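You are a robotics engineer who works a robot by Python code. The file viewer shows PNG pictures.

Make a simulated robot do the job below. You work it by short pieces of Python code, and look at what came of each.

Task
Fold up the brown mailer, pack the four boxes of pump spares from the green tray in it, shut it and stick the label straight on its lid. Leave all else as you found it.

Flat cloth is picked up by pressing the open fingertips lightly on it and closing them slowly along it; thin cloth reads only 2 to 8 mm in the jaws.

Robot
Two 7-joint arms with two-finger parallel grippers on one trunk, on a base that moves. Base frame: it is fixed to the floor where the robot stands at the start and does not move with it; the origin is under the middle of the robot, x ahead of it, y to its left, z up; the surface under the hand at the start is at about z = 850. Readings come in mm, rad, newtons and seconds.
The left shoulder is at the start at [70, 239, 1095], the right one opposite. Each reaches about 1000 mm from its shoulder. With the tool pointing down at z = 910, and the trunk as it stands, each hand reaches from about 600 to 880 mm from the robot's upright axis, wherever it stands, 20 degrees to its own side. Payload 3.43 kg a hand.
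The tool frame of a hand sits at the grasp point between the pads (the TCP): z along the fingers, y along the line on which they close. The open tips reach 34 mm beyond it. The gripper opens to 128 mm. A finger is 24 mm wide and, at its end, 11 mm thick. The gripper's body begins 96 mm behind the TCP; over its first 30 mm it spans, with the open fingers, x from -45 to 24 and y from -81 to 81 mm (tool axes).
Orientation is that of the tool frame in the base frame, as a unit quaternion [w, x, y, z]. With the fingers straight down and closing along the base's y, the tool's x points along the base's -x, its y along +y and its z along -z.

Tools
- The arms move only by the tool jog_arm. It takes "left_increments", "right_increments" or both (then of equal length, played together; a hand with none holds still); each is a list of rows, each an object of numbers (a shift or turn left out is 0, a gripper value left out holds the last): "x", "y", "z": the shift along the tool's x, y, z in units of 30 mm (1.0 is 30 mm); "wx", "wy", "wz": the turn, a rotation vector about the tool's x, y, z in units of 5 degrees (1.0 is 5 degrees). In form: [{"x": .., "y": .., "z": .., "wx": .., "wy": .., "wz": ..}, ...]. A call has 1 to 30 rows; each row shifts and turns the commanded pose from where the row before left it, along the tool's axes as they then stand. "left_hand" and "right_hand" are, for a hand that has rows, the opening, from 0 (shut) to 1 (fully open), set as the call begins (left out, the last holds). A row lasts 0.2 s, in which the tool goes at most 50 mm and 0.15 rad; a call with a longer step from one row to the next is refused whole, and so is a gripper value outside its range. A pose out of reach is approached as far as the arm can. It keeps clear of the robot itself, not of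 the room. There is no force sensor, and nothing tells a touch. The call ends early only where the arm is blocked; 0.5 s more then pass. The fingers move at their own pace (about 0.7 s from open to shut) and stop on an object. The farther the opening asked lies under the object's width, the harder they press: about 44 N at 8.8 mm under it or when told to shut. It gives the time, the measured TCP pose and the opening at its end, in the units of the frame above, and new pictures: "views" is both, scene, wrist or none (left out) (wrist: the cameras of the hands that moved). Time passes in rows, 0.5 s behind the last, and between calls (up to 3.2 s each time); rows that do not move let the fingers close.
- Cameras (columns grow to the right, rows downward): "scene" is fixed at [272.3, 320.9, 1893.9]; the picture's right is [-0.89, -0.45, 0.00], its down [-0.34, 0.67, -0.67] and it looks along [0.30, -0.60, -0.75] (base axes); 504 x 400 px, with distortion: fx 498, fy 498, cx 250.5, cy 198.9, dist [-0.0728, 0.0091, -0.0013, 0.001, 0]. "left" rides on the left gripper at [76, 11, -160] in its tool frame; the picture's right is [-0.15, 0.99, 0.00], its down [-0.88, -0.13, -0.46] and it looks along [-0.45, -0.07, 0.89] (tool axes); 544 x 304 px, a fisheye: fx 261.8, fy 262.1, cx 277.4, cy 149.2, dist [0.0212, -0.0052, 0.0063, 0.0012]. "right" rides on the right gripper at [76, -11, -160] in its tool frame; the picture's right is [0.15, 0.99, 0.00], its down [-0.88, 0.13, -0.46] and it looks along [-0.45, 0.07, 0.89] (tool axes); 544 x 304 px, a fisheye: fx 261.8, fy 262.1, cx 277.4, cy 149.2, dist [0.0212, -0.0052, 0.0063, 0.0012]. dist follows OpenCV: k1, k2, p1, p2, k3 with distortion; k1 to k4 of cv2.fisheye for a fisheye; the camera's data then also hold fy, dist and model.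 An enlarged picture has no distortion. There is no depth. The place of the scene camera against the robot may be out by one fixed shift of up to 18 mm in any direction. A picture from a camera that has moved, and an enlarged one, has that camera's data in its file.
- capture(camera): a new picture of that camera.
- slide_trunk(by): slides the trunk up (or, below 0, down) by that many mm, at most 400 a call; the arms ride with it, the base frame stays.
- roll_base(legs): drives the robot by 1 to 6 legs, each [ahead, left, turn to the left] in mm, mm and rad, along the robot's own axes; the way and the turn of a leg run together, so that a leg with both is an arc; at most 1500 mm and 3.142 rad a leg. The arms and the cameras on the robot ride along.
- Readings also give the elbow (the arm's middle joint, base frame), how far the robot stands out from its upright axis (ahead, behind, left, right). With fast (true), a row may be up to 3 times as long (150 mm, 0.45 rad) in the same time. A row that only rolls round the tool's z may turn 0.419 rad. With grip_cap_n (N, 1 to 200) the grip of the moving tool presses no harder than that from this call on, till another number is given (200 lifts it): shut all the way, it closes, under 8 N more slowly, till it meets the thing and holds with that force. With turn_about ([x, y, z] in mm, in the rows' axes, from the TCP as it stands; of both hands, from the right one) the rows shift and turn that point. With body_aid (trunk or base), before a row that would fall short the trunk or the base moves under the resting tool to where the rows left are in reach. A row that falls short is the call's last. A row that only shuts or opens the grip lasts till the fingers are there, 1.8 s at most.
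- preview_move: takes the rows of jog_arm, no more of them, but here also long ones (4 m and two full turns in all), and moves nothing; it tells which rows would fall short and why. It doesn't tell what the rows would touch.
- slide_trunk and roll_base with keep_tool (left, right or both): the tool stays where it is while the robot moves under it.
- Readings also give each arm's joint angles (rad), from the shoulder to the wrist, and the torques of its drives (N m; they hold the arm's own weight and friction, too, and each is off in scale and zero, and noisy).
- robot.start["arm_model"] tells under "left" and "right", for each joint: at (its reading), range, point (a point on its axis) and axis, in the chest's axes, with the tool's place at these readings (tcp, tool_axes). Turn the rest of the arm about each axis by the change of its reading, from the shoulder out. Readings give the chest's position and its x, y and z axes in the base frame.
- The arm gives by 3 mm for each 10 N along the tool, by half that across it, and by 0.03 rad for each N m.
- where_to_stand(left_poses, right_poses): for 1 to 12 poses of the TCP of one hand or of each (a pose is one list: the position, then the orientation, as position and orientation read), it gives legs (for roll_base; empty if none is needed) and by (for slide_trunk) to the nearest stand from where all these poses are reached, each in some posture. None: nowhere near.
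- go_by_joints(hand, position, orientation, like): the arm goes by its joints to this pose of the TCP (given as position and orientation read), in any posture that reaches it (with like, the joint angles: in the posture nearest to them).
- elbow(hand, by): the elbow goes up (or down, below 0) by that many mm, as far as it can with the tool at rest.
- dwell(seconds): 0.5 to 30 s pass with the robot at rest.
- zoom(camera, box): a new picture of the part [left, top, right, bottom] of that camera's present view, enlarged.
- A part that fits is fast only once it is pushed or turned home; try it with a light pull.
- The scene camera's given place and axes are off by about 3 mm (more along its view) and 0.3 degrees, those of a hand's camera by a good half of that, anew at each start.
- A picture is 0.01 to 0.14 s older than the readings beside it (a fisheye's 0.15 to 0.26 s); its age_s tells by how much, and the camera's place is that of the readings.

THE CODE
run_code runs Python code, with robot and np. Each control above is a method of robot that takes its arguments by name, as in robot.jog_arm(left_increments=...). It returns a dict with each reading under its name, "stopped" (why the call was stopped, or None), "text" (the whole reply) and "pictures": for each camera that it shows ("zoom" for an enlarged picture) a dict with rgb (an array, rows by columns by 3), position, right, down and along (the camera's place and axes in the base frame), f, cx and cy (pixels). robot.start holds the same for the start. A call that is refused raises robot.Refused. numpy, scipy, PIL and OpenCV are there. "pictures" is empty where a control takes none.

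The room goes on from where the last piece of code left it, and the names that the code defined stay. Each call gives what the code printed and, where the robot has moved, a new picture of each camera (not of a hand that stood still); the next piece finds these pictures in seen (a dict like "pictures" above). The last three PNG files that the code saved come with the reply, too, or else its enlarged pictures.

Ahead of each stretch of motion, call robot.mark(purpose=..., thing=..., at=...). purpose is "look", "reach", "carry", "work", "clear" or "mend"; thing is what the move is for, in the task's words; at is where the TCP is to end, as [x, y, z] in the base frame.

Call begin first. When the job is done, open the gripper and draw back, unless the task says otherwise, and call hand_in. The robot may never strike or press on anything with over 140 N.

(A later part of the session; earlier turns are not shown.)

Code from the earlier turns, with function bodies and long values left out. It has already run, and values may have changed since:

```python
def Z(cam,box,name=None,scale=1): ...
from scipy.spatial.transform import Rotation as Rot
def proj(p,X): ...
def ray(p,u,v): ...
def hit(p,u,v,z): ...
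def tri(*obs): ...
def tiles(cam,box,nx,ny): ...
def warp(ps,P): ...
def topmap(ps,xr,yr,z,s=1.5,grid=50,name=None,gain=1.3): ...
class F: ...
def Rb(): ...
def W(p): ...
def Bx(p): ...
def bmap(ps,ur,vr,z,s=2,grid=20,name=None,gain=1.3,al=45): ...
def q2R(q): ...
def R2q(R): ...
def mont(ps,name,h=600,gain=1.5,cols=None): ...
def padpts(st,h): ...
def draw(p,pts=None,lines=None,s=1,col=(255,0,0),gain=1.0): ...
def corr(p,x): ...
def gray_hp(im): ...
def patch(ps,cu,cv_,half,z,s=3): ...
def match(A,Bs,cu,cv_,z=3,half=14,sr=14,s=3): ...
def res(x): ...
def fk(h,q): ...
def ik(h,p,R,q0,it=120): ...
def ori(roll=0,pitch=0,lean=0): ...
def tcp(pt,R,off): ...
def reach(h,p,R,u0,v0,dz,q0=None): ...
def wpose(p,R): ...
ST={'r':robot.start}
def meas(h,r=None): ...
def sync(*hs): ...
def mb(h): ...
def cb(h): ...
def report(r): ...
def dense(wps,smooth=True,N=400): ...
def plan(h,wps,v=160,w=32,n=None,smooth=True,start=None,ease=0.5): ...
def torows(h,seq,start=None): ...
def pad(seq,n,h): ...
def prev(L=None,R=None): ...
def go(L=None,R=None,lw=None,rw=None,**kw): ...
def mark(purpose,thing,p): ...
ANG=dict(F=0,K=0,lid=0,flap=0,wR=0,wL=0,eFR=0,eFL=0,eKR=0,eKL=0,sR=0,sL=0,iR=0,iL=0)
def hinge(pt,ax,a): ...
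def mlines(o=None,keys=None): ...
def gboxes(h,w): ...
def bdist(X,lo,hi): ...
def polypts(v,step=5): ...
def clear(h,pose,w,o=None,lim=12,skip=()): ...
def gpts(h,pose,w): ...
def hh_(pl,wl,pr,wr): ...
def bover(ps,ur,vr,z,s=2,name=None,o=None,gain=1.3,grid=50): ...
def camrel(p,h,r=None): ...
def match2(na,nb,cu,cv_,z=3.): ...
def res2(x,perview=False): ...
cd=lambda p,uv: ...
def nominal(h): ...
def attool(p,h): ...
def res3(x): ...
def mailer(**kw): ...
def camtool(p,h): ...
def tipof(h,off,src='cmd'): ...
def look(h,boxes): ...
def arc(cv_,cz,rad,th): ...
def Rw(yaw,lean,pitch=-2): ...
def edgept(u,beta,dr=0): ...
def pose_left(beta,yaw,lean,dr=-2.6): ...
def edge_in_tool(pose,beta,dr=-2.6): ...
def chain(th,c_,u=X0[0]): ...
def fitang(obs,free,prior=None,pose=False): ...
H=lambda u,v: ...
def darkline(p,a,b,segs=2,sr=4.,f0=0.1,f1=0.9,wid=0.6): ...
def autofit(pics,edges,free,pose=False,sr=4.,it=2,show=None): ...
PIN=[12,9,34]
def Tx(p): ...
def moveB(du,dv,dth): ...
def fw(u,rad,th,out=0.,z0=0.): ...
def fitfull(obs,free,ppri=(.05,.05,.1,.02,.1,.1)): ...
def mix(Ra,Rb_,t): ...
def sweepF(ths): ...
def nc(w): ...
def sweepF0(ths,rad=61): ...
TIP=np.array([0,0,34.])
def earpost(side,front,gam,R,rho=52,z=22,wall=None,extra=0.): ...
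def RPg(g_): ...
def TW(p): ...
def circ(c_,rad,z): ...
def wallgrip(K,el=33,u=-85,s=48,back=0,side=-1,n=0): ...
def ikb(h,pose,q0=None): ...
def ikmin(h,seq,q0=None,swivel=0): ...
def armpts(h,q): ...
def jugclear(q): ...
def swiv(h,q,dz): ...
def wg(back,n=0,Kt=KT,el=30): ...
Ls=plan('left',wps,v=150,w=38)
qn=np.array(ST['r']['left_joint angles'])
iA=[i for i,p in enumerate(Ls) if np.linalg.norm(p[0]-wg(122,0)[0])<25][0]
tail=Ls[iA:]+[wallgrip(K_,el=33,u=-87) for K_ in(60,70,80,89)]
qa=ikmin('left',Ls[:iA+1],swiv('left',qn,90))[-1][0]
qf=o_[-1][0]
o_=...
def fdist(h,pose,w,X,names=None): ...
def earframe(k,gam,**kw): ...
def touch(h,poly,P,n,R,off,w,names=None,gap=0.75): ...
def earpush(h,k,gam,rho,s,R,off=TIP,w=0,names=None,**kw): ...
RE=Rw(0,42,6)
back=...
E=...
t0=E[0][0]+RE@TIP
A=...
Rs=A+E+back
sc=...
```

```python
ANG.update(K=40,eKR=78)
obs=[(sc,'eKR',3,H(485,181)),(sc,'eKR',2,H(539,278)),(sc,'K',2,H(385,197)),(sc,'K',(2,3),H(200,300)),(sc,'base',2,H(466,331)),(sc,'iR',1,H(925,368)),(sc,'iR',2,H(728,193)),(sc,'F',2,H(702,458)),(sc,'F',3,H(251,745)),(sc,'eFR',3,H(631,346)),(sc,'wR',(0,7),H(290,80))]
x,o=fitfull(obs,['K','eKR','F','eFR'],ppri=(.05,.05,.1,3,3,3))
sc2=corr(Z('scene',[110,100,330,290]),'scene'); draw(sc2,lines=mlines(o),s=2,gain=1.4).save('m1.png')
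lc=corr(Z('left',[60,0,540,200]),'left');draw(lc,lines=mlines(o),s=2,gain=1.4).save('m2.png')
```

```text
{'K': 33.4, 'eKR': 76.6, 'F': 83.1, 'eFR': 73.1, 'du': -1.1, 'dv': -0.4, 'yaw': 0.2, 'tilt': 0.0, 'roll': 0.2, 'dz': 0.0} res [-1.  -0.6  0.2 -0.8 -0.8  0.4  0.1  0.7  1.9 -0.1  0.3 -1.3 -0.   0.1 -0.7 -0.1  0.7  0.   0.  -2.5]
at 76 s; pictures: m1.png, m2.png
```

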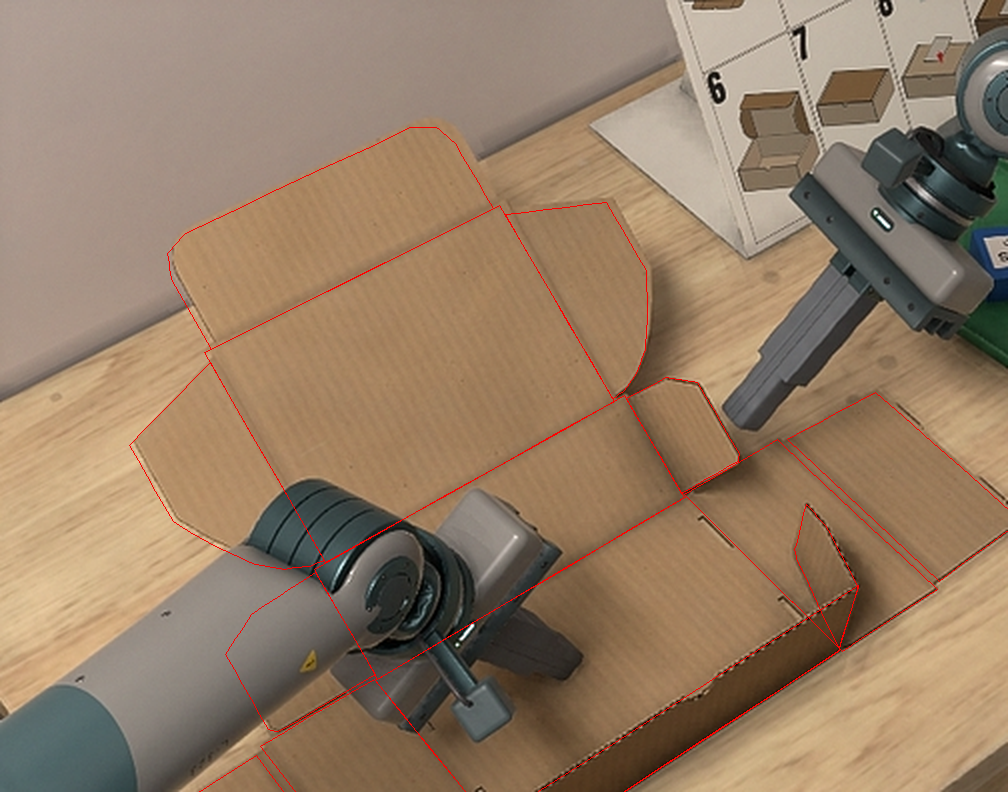

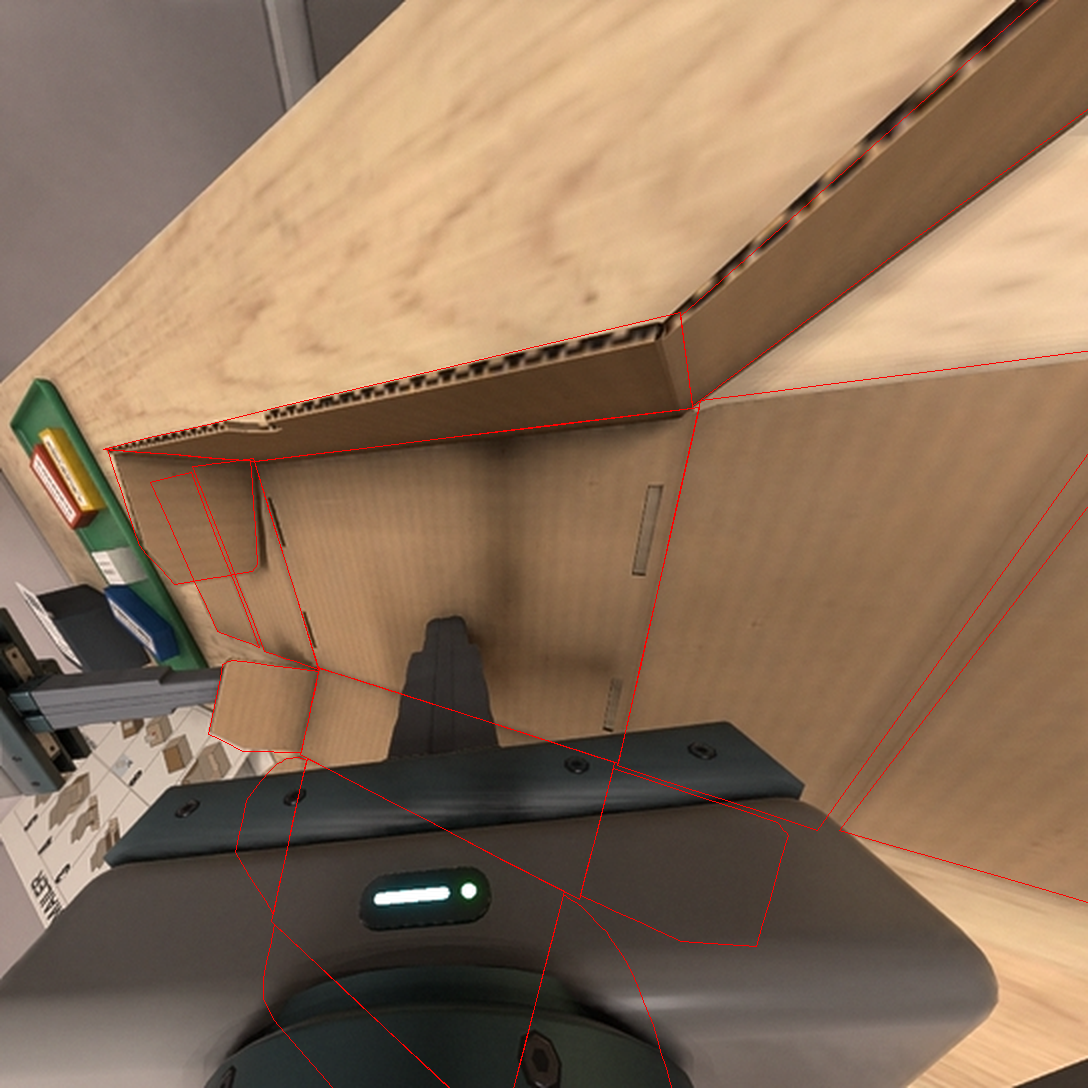

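```python
moveB(-0.7,0,0.2); ANG.update(K=35,eKR=76.6,eFR=73.5)
RR0=ori(0,0,28); PINR=np.array([0,-9,34.])
Rs=plan('right',[(tcp([150,40,100],mix(cb('right')[1],RR0,.3),PINR),mix(cb('right')[1],RR0,.3)),(tcp([85,5,80],mix(cb('right')[1],RR0,.75),PINR),mix(cb('right')[1],RR0,.75)),(tcp([55,0,25],RR0,PINR),RR0),(tcp([55,0,4],RR0,PINR),RR0)],v=140,w=40)
Rs+=[(tcp([55,0,z_],RR0,PINR),RR0) for z_ in(-1,-5)]
print(len(Rs),[clear('right',p,0,lim=8,skip=('base',)) for p in Rs],[hh_(cb('left'),0,p,0) for p in Rs])
WL=50; LP=np.array([0,WL/2,34.])
def RLe(lean,pit=-15): return ori(0,pit,lean)
E=[earpush('left','eKL',g_,rho,s_,RLe(ln),off=LP,w=WL,names=('f+',),K=K_) for g_,rho,s_,K_,ln in((-2,68,44,35,-30),(10,68,42,39,-30),(28,66,36,44,-27),(48,60,28,47,-19),(68,52,20,45,-9),(84,46,14,41,-2),(90,45,12,40,0))]
print([(p+R@LP).round(0).tolist() for p,R in E],[gpts('left',p,WL)[:,2].min().round() for p in E])
print([clear('left',p,WL,mailer(K=K_,eKL=g_),lim=6) for p,K_,g_ in zip(E,(35,39,44,47,45,41,40),(0,10,28,48,68,84,90))])
t0=E[0][0]+E[0][1]@LP; pl,Rl=cb('left')
A=plan('left',[(pl+[-6,2,30],Rl),(tcp([-130,70,85],RLe(-30,-6),LP),RLe(-30,-6)),(tcp(t0+[-22,-6,45],E[0][1],LP),E[0][1]),(tcp(t0+[-14,0,6],E[0][1],LP),E[0][1]),(tcp(t0+[-3,0,0],E[0][1],LP),E[0][1])],v=150)
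print(len(A),[clear('left',p,WL,lim=6) for p in A])
def holdK(K_,pf=30,dz=0):
    R=ori(0,pf,0); p=tcp([-117.8,36,1.5+dz],R,[12,0,34]); Q=Rot.from_euler('x',K_-89,degrees=True).as_matrix(); c_=np.array([0,76.4,.8])
    return Q@(p-c_)+c_,Q@R
tail=[holdK(K_) for K_ in(40,55,70,89)]
print([clear('left',p,2,mailer(K=K_,eKL=90),lim=6) for p,K_ in zip(tail,(40,55,70,89))],tail[0][0],E[-1][0])
for dz in(0,90,130):
    o_=ikmin('left',A+E+tail,swiv('left',ST['r']['left_joint angles'],dz)); print(dz,[jugclear(q) for q,e in o_],max(e for q,e in o_).round(1),o_[len(A)][0],o_[-4][0],o_[-1][0])
```

```text
box in table frame [-6.3 -6.   0. ] -1.25
16 [[], [], [], [], [], [], [], [], [], [], [], [], [], [], [], []] [177.0, 182.3, 182.4, 175.7, 168.0, 155.8, 141.4, 127.1, 115.1, 102.2, 82.9, 64.8, 53.7, 49.0, 48.1, 47.7]
[[-185.0, 121.0, 13.0], [-187.0, 108.0, 29.0], [-180.0, 86.0, 43.0], [-163.0, 66.0, 48.0], [-142.0, 58.0, 48.0], [-125.0, 57.0, 44.0], [-119.0, 57.0, 43.0]] [np.float64(5.0), np.float64(21.0), np.float64(35.0), np.float64(42.0), np.float64(43.0), np.float64(41.0), np.float64(40.0)]
[[('eKL', 'f-0', -1.7)], [('eKL', 'f+0', 1.0)], [('eKL', 'f+0', 1.3)], [('eKL', 'f+0', 0.7)], [('eKL', 'f+0', 0.9)], [('eKL', 'f+1', 0.8)], [('eKL', 'f+0', 0.8)]]
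12 [[('base', 'f+0', -4.8)], [], [], [], [], [], [], [], [], [], [('eKL', 'f-0', 2.4)], [('eKL', 'f-0', -2.1)]]
[[('eKL', 'f+0', 1.0)], [('eKL', 'f+0', 1.0)], [('eKL', 'f+0', 1.0)], [('base', 'f+0', 0.8), ('eKL', 'f+0', 1.0), ('sL', 'f+0', 1.2)]] [-117.8   72.8   60. ] [-93.6  65.5  75.8]
0 [10, 30, 46, 58, 64, 66, 62, 58, 52, 39, 22, 17, 17, 27, 42, 62, 80, 88, 90, 77, 91, 92, 67] 0.0 [ 1.5  0.5 -1.6  1.1 -1.   1.4 -2.7] [ 1.6  0.3 -1.8  1.3 -1.2  1.6 -2.2] [ 1.7  0.5 -2.   2.1 -2.2  1.3 -1.3]
90 [64, 79, 90, 98, 104, 106, 101, 94, 85, 69, 51, 47, 47, 58, 75, 99, 125, 134, 137, 120, 144, 151, 129] 0.0 [ 1.6  0.5 -1.9  1.1 -0.8  1.3 -2.8] [ 1.8  0.3 -2.1  1.3 -1.   1.4 -2.3] [ 1.9  0.3 -2.3  2.1 -2.2  1.  -1.1]
130 [87, 98, 104, 111, 116, 118, 112, 105, 95, 78, 61, 57, 57, 68, 85, 112, 139, 149, 152, 135, 161, 171, 148] 0.0 [ 1.6  0.5 -1.9  1.1 -0.8  1.3 -2.8] [ 1.8  0.2 -2.2  1.3 -0.9  1.4 -2.4] [ 2.   0.2 -2.4  2.1 -2.2  0.9 -1. ]
at 76 s; pictures: none, as the robot has not moved
```

```python
WL=76; LP=np.array([0,WL/2,34.])
KS=(35,39,44,47,45,41,40); GS=(-2,10,28,48,68,84,90)
E=[earpush('left','eKL',g_,rho,s_,RLe(ln),off=LP,w=WL,names=('f+',),K=K_) for g_,rho,s_,K_,ln in zip(GS,(70,70,67,60,52,46,45),(46,44,38,29,20,14,12),KS,(-30,-30,-27,-19,-9,-2,0))]
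print([(p+R@LP).round(0).tolist() for p,R in E],[gpts('left',p,WL)[:,2].min().round() for p in E])
print([clear('left',p,WL,mailer(K=K_,eKL=g_),lim=6) for p,K_,g_ in zip(E,KS,GS)])
mark('reach','brown mailer',cb('left')[0]); r=robot.elbow(hand='left',by=80); report(r); print(jugclear(r['left_joint angles']))
t0=E[0][0]+E[0][1]@LP; pl,Rl=cb('left')
A=plan('left',[(pl+[-6,2,30],Rl),(tcp([-140,70,85],RLe(-30,-6),LP),RLe(-30,-6)),(tcp(t0+[-24,-6,45],E[0][1],LP),E[0][1]),(tcp(t0+[-16,0,8],E[0][1],LP),E[0][1]),(tcp(t0+[-6,0,2],E[0][1],LP),E[0][1])],v=150)
print([clear('left',p,WL,lim=6) for p in A],[jugclear(q) for q,e in ikmin('left',A+E)])
if prev(None,Rs) and prev(A+E,None):
    mark('reach','brown mailer',Rs[-1][0]); r=go(None,Rs)
    sc=corr(Z('scene',[150,160,350,320]),'scene');draw(sc,lines=mlines(),s=2,gain=1.4).save('m1.png')
```

```text
[[-187.0, 122.0, 16.0], [-188.0, 107.0, 33.0], [-180.0, 86.0, 45.0], [-163.0, 67.0, 49.0], [-142.0, 58.0, 48.0], [-125.0, 57.0, 44.0], [-119.0, 57.0, 43.0]] [np.float64(8.0), np.float64(25.0), np.float64(38.0), np.float64(43.0), np.float64(43.0), np.float64(41.0), np.float64(40.0)]
[[('eKL', 'f+0', 1.4)], [('eKL', 'f+0', 0.7)], [('eKL', 'f+0', 0.3)], [('eKL', 'f+0', 0.9)], [('eKL', 'f+0', 0.9)], [('eKL', 'f+1', 0.8)], [('eKL', 'f+0', 0.8)]]
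L tcp [-39.7  16.5  34.4] meas-cmd [-1.   2.6  9.7] [ 0.6 -0.8  0.1] w 0.0 elb [-457. -115.  375.] q [ 1.7  0.6 -2.1  1.9 -1.5  0.6 -1.8]
R tcp [180.9  70.3  79.4] meas-cmd [ 1.5 -0.4 -0.7] [0.2 0.  0.1] w 0.0 elb [ 564. -204.  313.] q [ 1.5  1.  -1.7  1.8 -1.1  0.8 -0.9]
t 77.1 chest [  -4.7 -549.2  341.7]
56
[[('base', 'f+0', -3.4)], [], [], [], [], [], [], [], [], [], [], [('eKL', 'f+0', 6.0)]] [61, 76, 88, 98, 106, 110, 106, 100, 92, 76, 59, 54, 53, 65, 81, 103, 126, 134, 137]
preview: every row is in reach
preview: every row is in reach
L tcp [-39.4  16.9  35.5] meas-cmd [-0.6  3.  10.8] [ 0.8 -0.7  0. ] w 0.0 elb [-457. -115.  372.] q [ 1.7  0.6 -2.   1.9 -1.5  0.6 -1.8]
R tcp [62.7  2.2 35.3] meas-cmd [-0.3  2.2  6.1] [0.6 0.  0.1] w 0.0 elb [ 483. -129.  293.] q [ 1.5  0.7 -1.7  2.  -1.6  1.  -1.9]
t 80.6 chest [  -5.1 -550.2  336.6]
at 81 s; pictures: scene, right, m1.png
```

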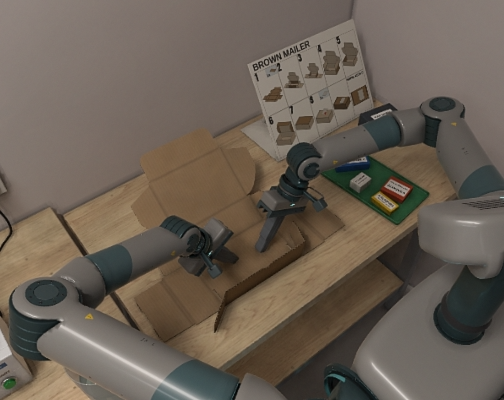

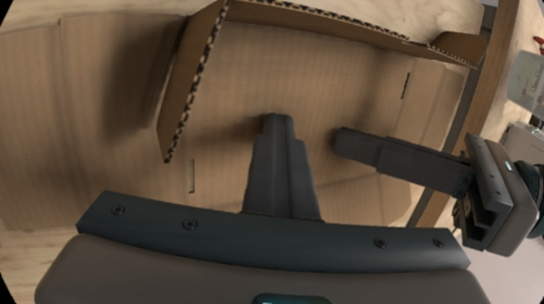

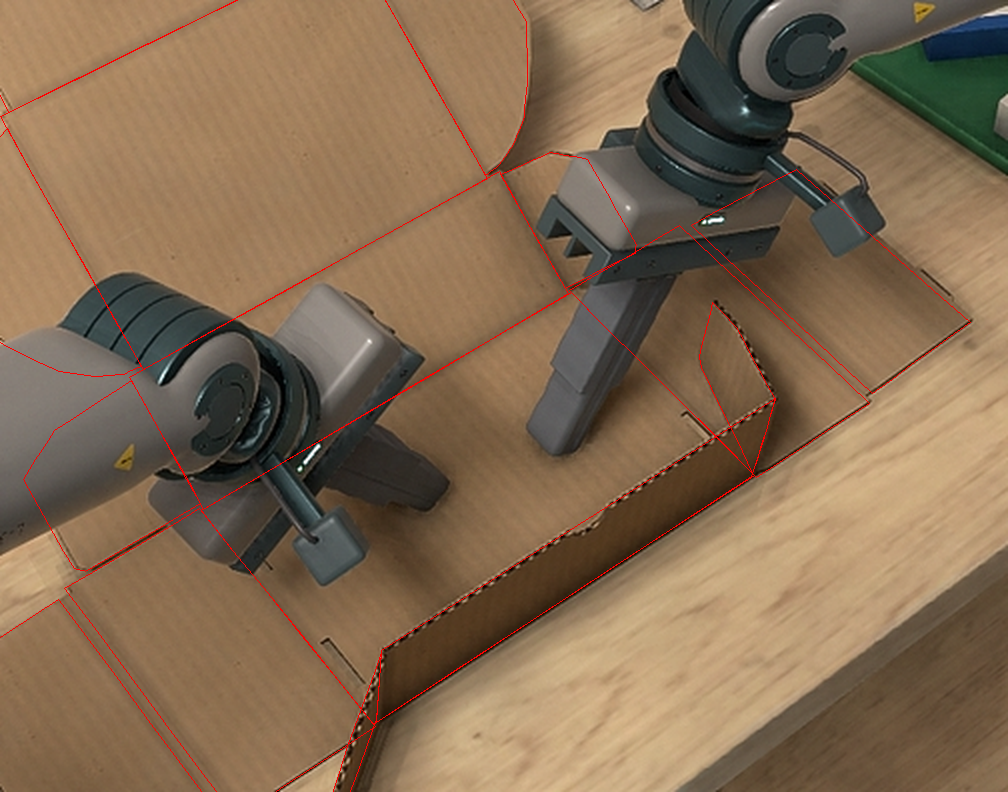

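```python
print([ (p+R@PIN).round(0).tolist() for p,R in A])
mark('reach','brown mailer',A[-1][0]); r=go(A[:4],None); print(jugclear(r['left_joint angles']))
r=go(A[4:],None,lw=WL); print(jugclear(r['left_joint angles']))
sc=corr(Z('scene',[110,170,270,310]),'scene');draw(sc,lines=mlines(),s=2,gain=1.4).save('m1.png')
lc=corr(Z('left',[150,20,430,220]),'left');draw(lc,lines=mlines(),s=2,gain=1.4).save('m2.png')
```

```text
[[-29.0, 4.0, 5.0], [-37.0, 7.0, 31.0], [-51.0, 15.0, 54.0], [-68.0, 26.0, 74.0], [-87.0, 38.0, 90.0], [-108.0, 53.0, 100.0], [-131.0, 67.0, 100.0], [-155.0, 81.0, 96.0], [-177.0, 95.0, 89.0], [-187.0, 106.0, 70.0], [-181.0, 110.0, 43.0], [-170.0, 110.0, 36.0]]
L tcp [-78.6  38.9 110.5] meas-cmd [-0.7  0.3  3.6] [0.  0.  0.2] w 0.0 elb [-478. -135.  395.] q [ 1.7  0.6 -1.9  1.8 -1.1  0.9 -2.2]
R tcp [62.7  2.2 35.2] meas-cmd [-0.3  2.2  6. ] [0.4 0.1 0.1] w 0.0 elb [ 485. -131.  297.] q [ 1.4  0.7 -1.7  2.  -1.6  1.  -1.9]
t 82.0 chest [  -3.7 -549.5  340.8]
98
L tcp [-178.2  128.5   68.4] meas-cmd [-1.3 -1.9  2.5] [-0.  -0.2  0. ] w 75.9 elb [-445. -110.  338.] q [ 1.6  0.5 -1.8  1.1 -0.9  1.3 -2.8]
R tcp [62.7  2.3 35.2] meas-cmd [-0.4  2.3  6. ] [0.4 0.1 0.1] w 0.0 elb [ 486. -131.  295.] q [ 1.5  0.7 -1.7  2.  -1.6  1.  -1.9]
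t 84.1 chest [  -4.3 -548.6  337.4]
53
at 84 s; pictures: scene, left, m1.png, m2.png
```

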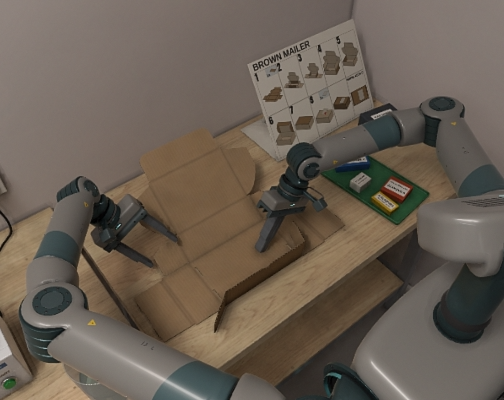

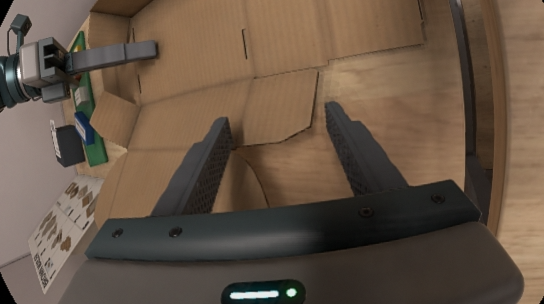

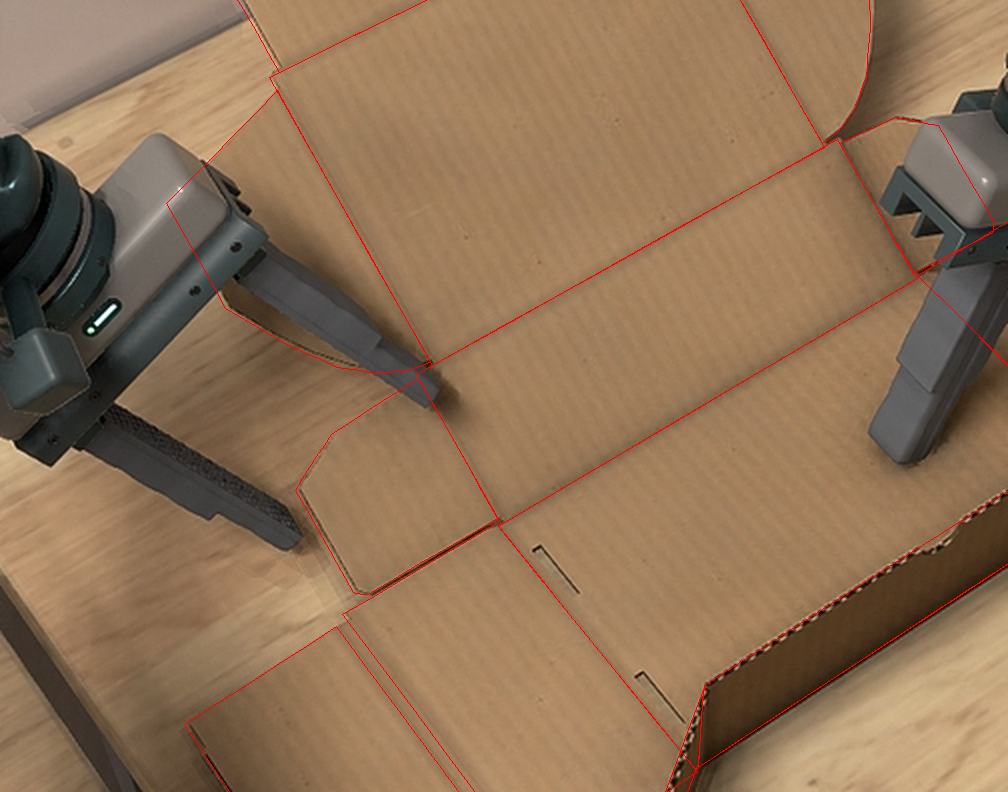

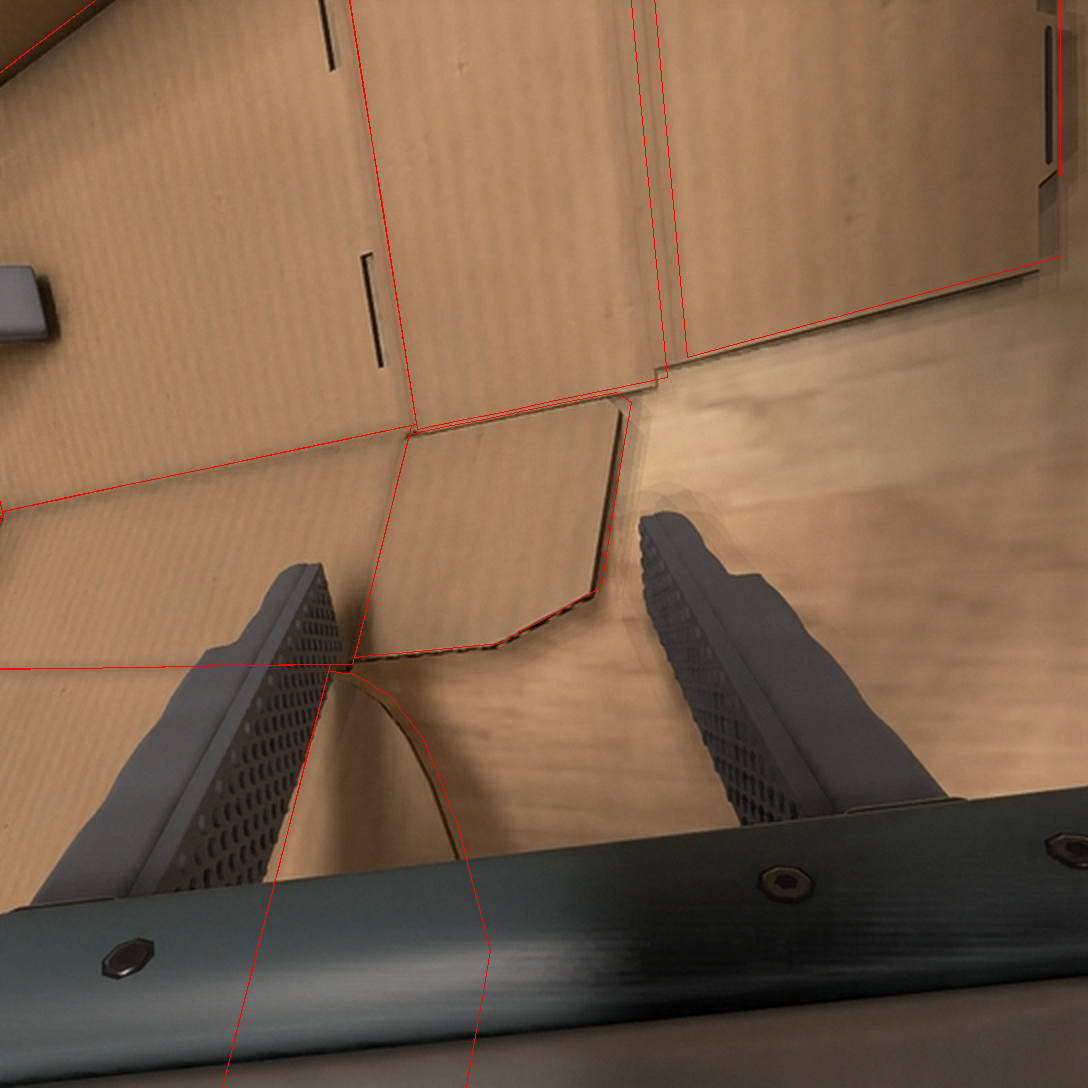

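```python
E2=[(p+np.array([4.5,1.5,-2.5])*f_+np.array([1,1,-1.5])*(1-f_),R) for (p,R),f_ in zip(E,(1,1,1,.7,.4,0,0))]
Ls=[E2[0]]+plan('left',E2[1:],start=E2[0],n=9,ease=0.3)
if prev(Ls,None):
    mark('work','brown mailer',Ls[-1][0]); r=go(Ls,None); print(jugclear(r['left_joint angles']))
    ANG.update(eKL=88,K=40)
    sc=corr(Z('scene',[110,130,290,300]),'scene');draw(sc,lines=mlines(),s=2,gain=1.4).save('m1.png')
    lc=corr(Z('left',[150,20,430,220]),'left');draw(lc,lines=mlines(),s=2,gain=1.4).save('m2.png')
    rc=corr(Z('right',[300,40,544,240]),'right');draw(rc,lines=mlines(),s=2,gain=1.4).save('m3.png')
```

```text
preview: every row is in reach
L tcp [-78.9  67.   75.7] meas-cmd [0.6 0.5 1.4] [ 0.1 -0.  -0. ] w 76.1 elb [-333.  -75.  414.] q [ 1.8  0.2 -2.   1.4 -1.   1.4 -2.2]
R tcp [62.7  2.3 35.1] meas-cmd [-0.3  2.3  5.9] [0.5 0.3 0.1] w 0.0 elb [ 486. -131.  295.] q [ 1.4  0.7 -1.7  2.  -1.6  1.  -1.9]
t 87.2 chest [  -3.6 -548.5  339. ]
135
at 87 s; pictures: scene, left, m1.png, m2.png, m3.png
```

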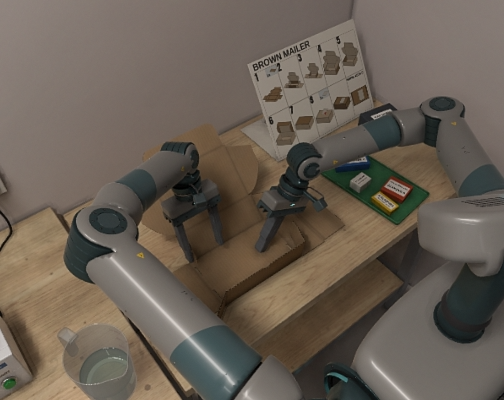

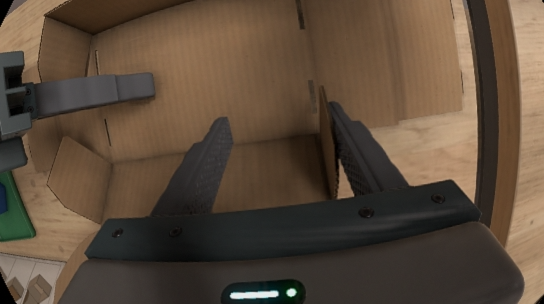

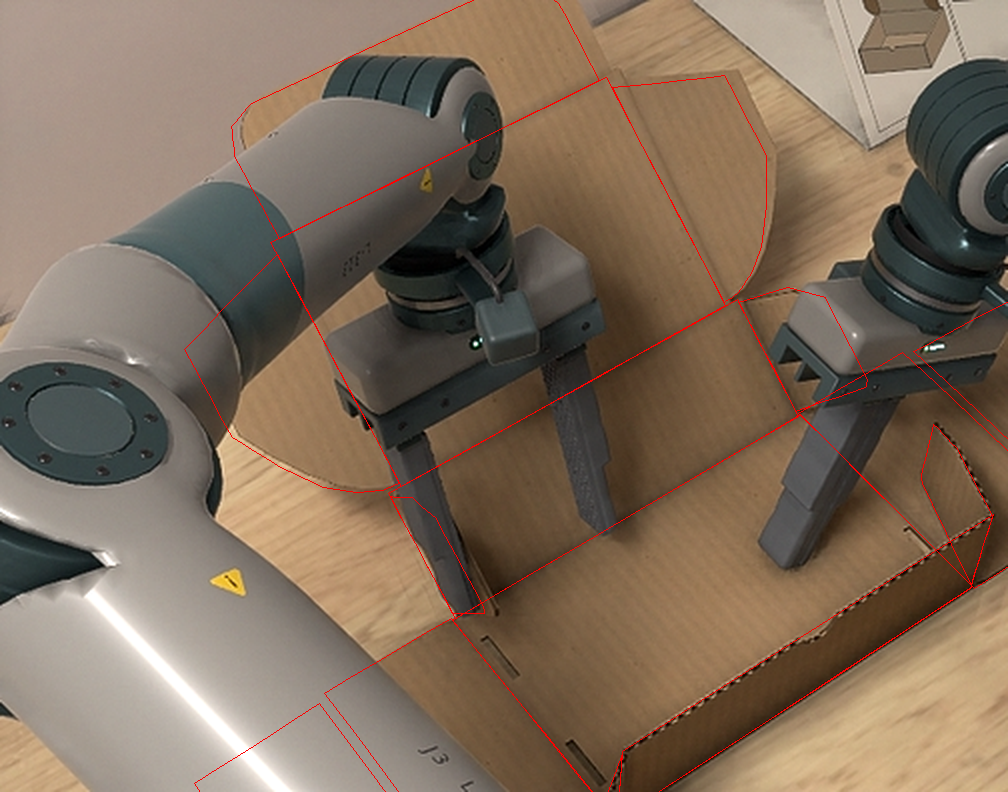

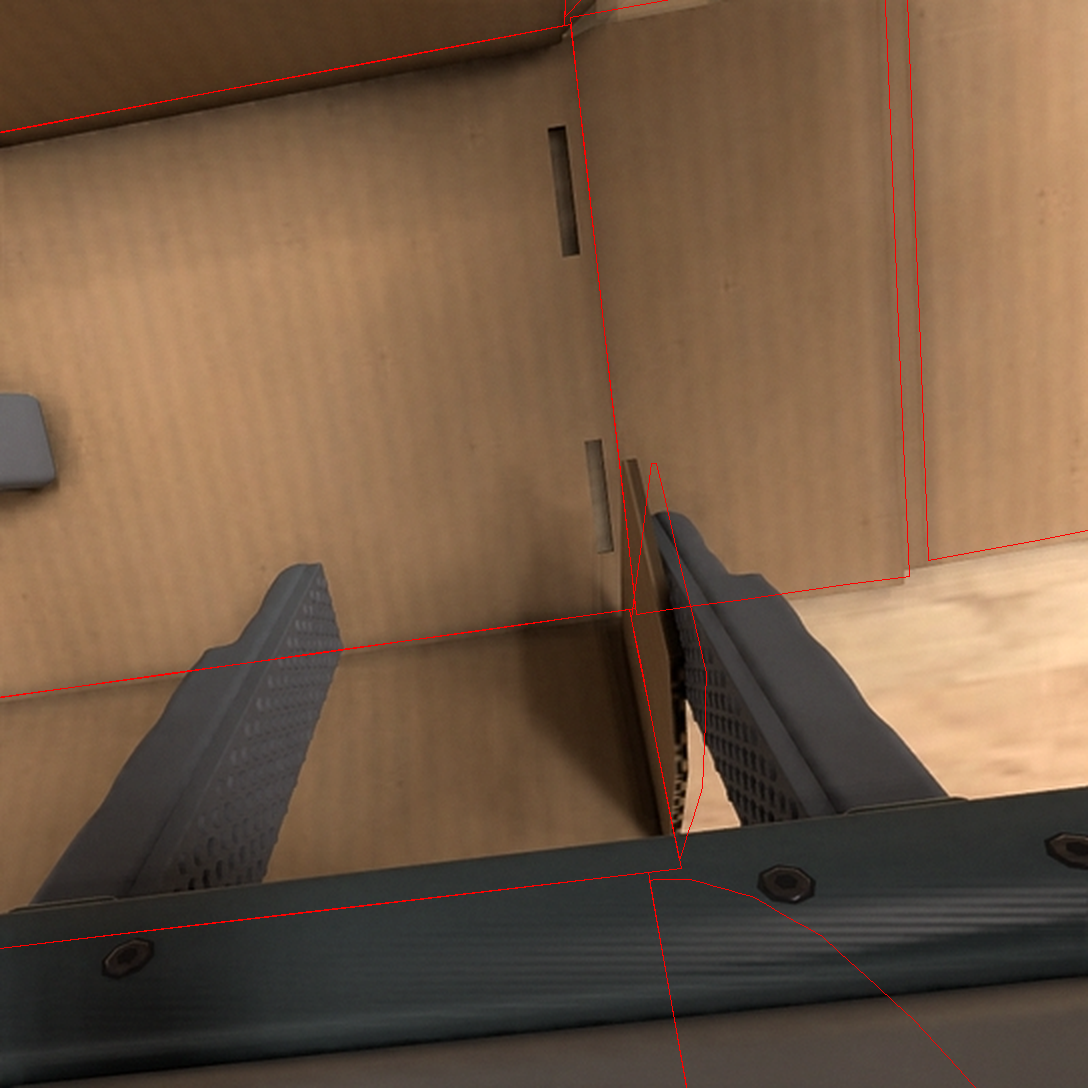

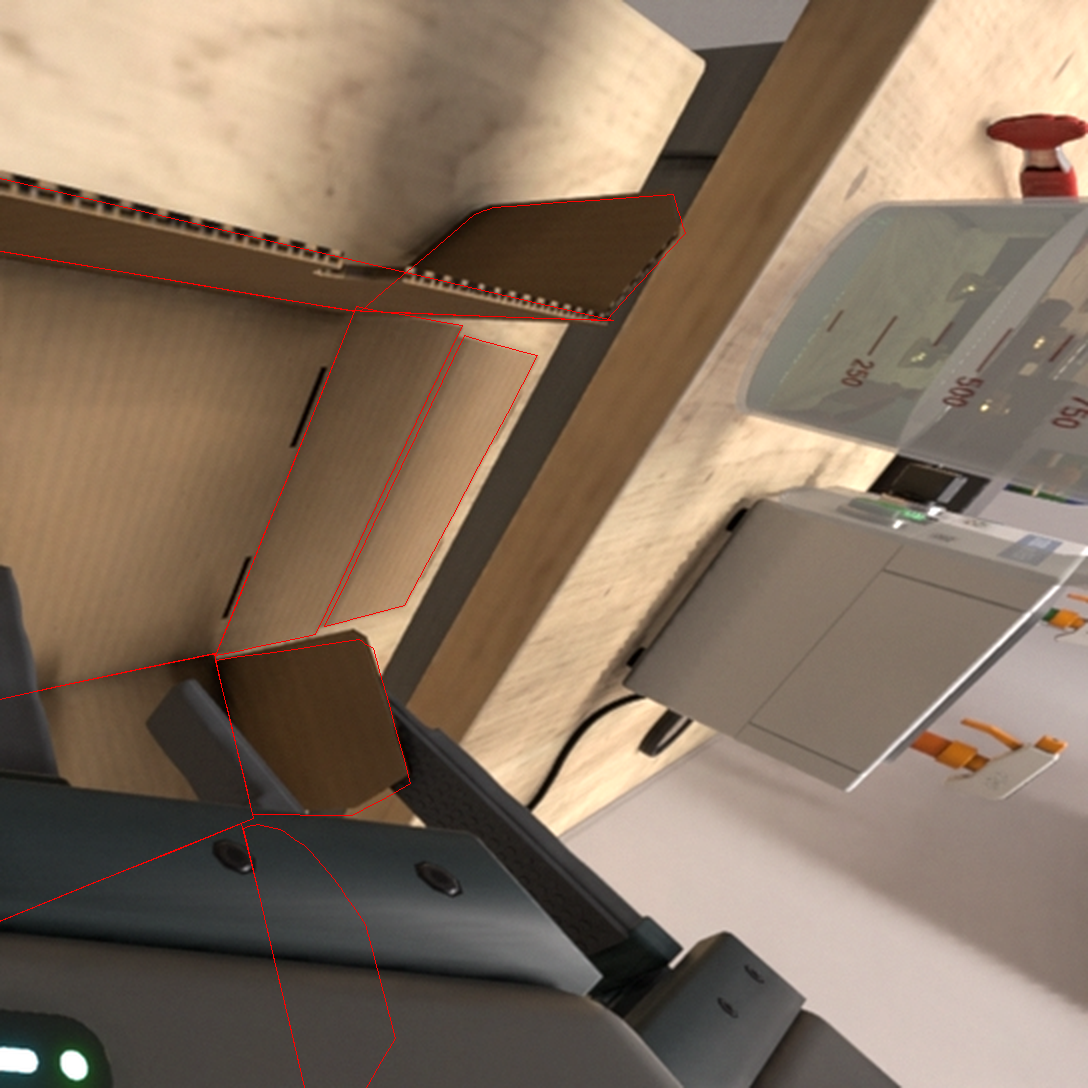

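```python
def holdK(K_,pf=30,dz=0,Kc=87):
    R=ori(0,pf,0); p=tcp([-117.6,34,1.5+dz],R,[12,0,34]); Q=Rot.from_euler('x',K_-Kc,degrees=True).as_matrix(); c_=np.array([0,76.4,.8])
    return Q@(p-c_)+c_,Q@R
G=holdK(42); print(G[0],cb('left')[0],clear('left',G,76,mailer(K=42,eKL=60),lim=15))
Ls=plan('left',[G],n=3)
mark('reach','brown mailer',G[0]); r=go(Ls,None)
r=go([G],None,lw=6)
ANG.update(eKL=88,K=42)
sc=corr(Z('scene',[110,100,330,290]),'scene');draw(sc,lines=mlines(),s=2,gain=1.4).save('m1.png')
lz=Z('left',[170,20,400,220]); lc=corr(lz,'left');draw(lc,lines=mlines(),s=2,gain=1.4).save('m2.png'); print(camtool(lz,'left')[0])
rc=corr(Z('right',[330,110,460,240]),'right');draw(rc,lines=mlines(),s=2,gain=1.4).save('m3.png')
```

```text
[-117.6   67.3   61. ] [-79.6  66.5  74.3] [('eKL', 'f+1', 1.8)]
L tcp [-116.9   66.8   63. ] meas-cmd [ 0.7 -0.5  2. ] [ 0.  -0.2 -0.2] w 76.0 elb [-362.  -81.  407.] q [ 1.8  0.3 -2.1  1.4 -1.1  1.4 -2.2]
R tcp [62.7  2.3 35.1] meas-cmd [-0.3  2.3  5.9] [0.5 0.3 0.1] w 0.0 elb [ 486. -131.  295.] q [ 1.4  0.7 -1.7  2.  -1.6  1.  -1.9]
t 88.3 chest [  -3.6 -548.4  339. ]
L tcp [-117.9   67.5   61.6] meas-cmd [-0.3  0.2  0.6] [-0.1 -0.1 -0.1] w 6.2 elb [-363.  -82.  405.] q [ 1.8  0.3 -2.1  1.4 -1.1  1.4 -2.2]
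R tcp [62.7  2.3 35.1] meas-cmd [-0.3  2.3  5.9] [0.5 0.3 0.1] w 0.0 elb [ 486. -131.  295.] q [ 1.4  0.7 -1.7  2.  -1.6  1.  -1.9]
t 89.1 chest [  -3.6 -548.4  339. ]
[-117.4   67.8   61.1]
at 89 s; pictures: scene, left, m1.png, m2.png, m3.png
```

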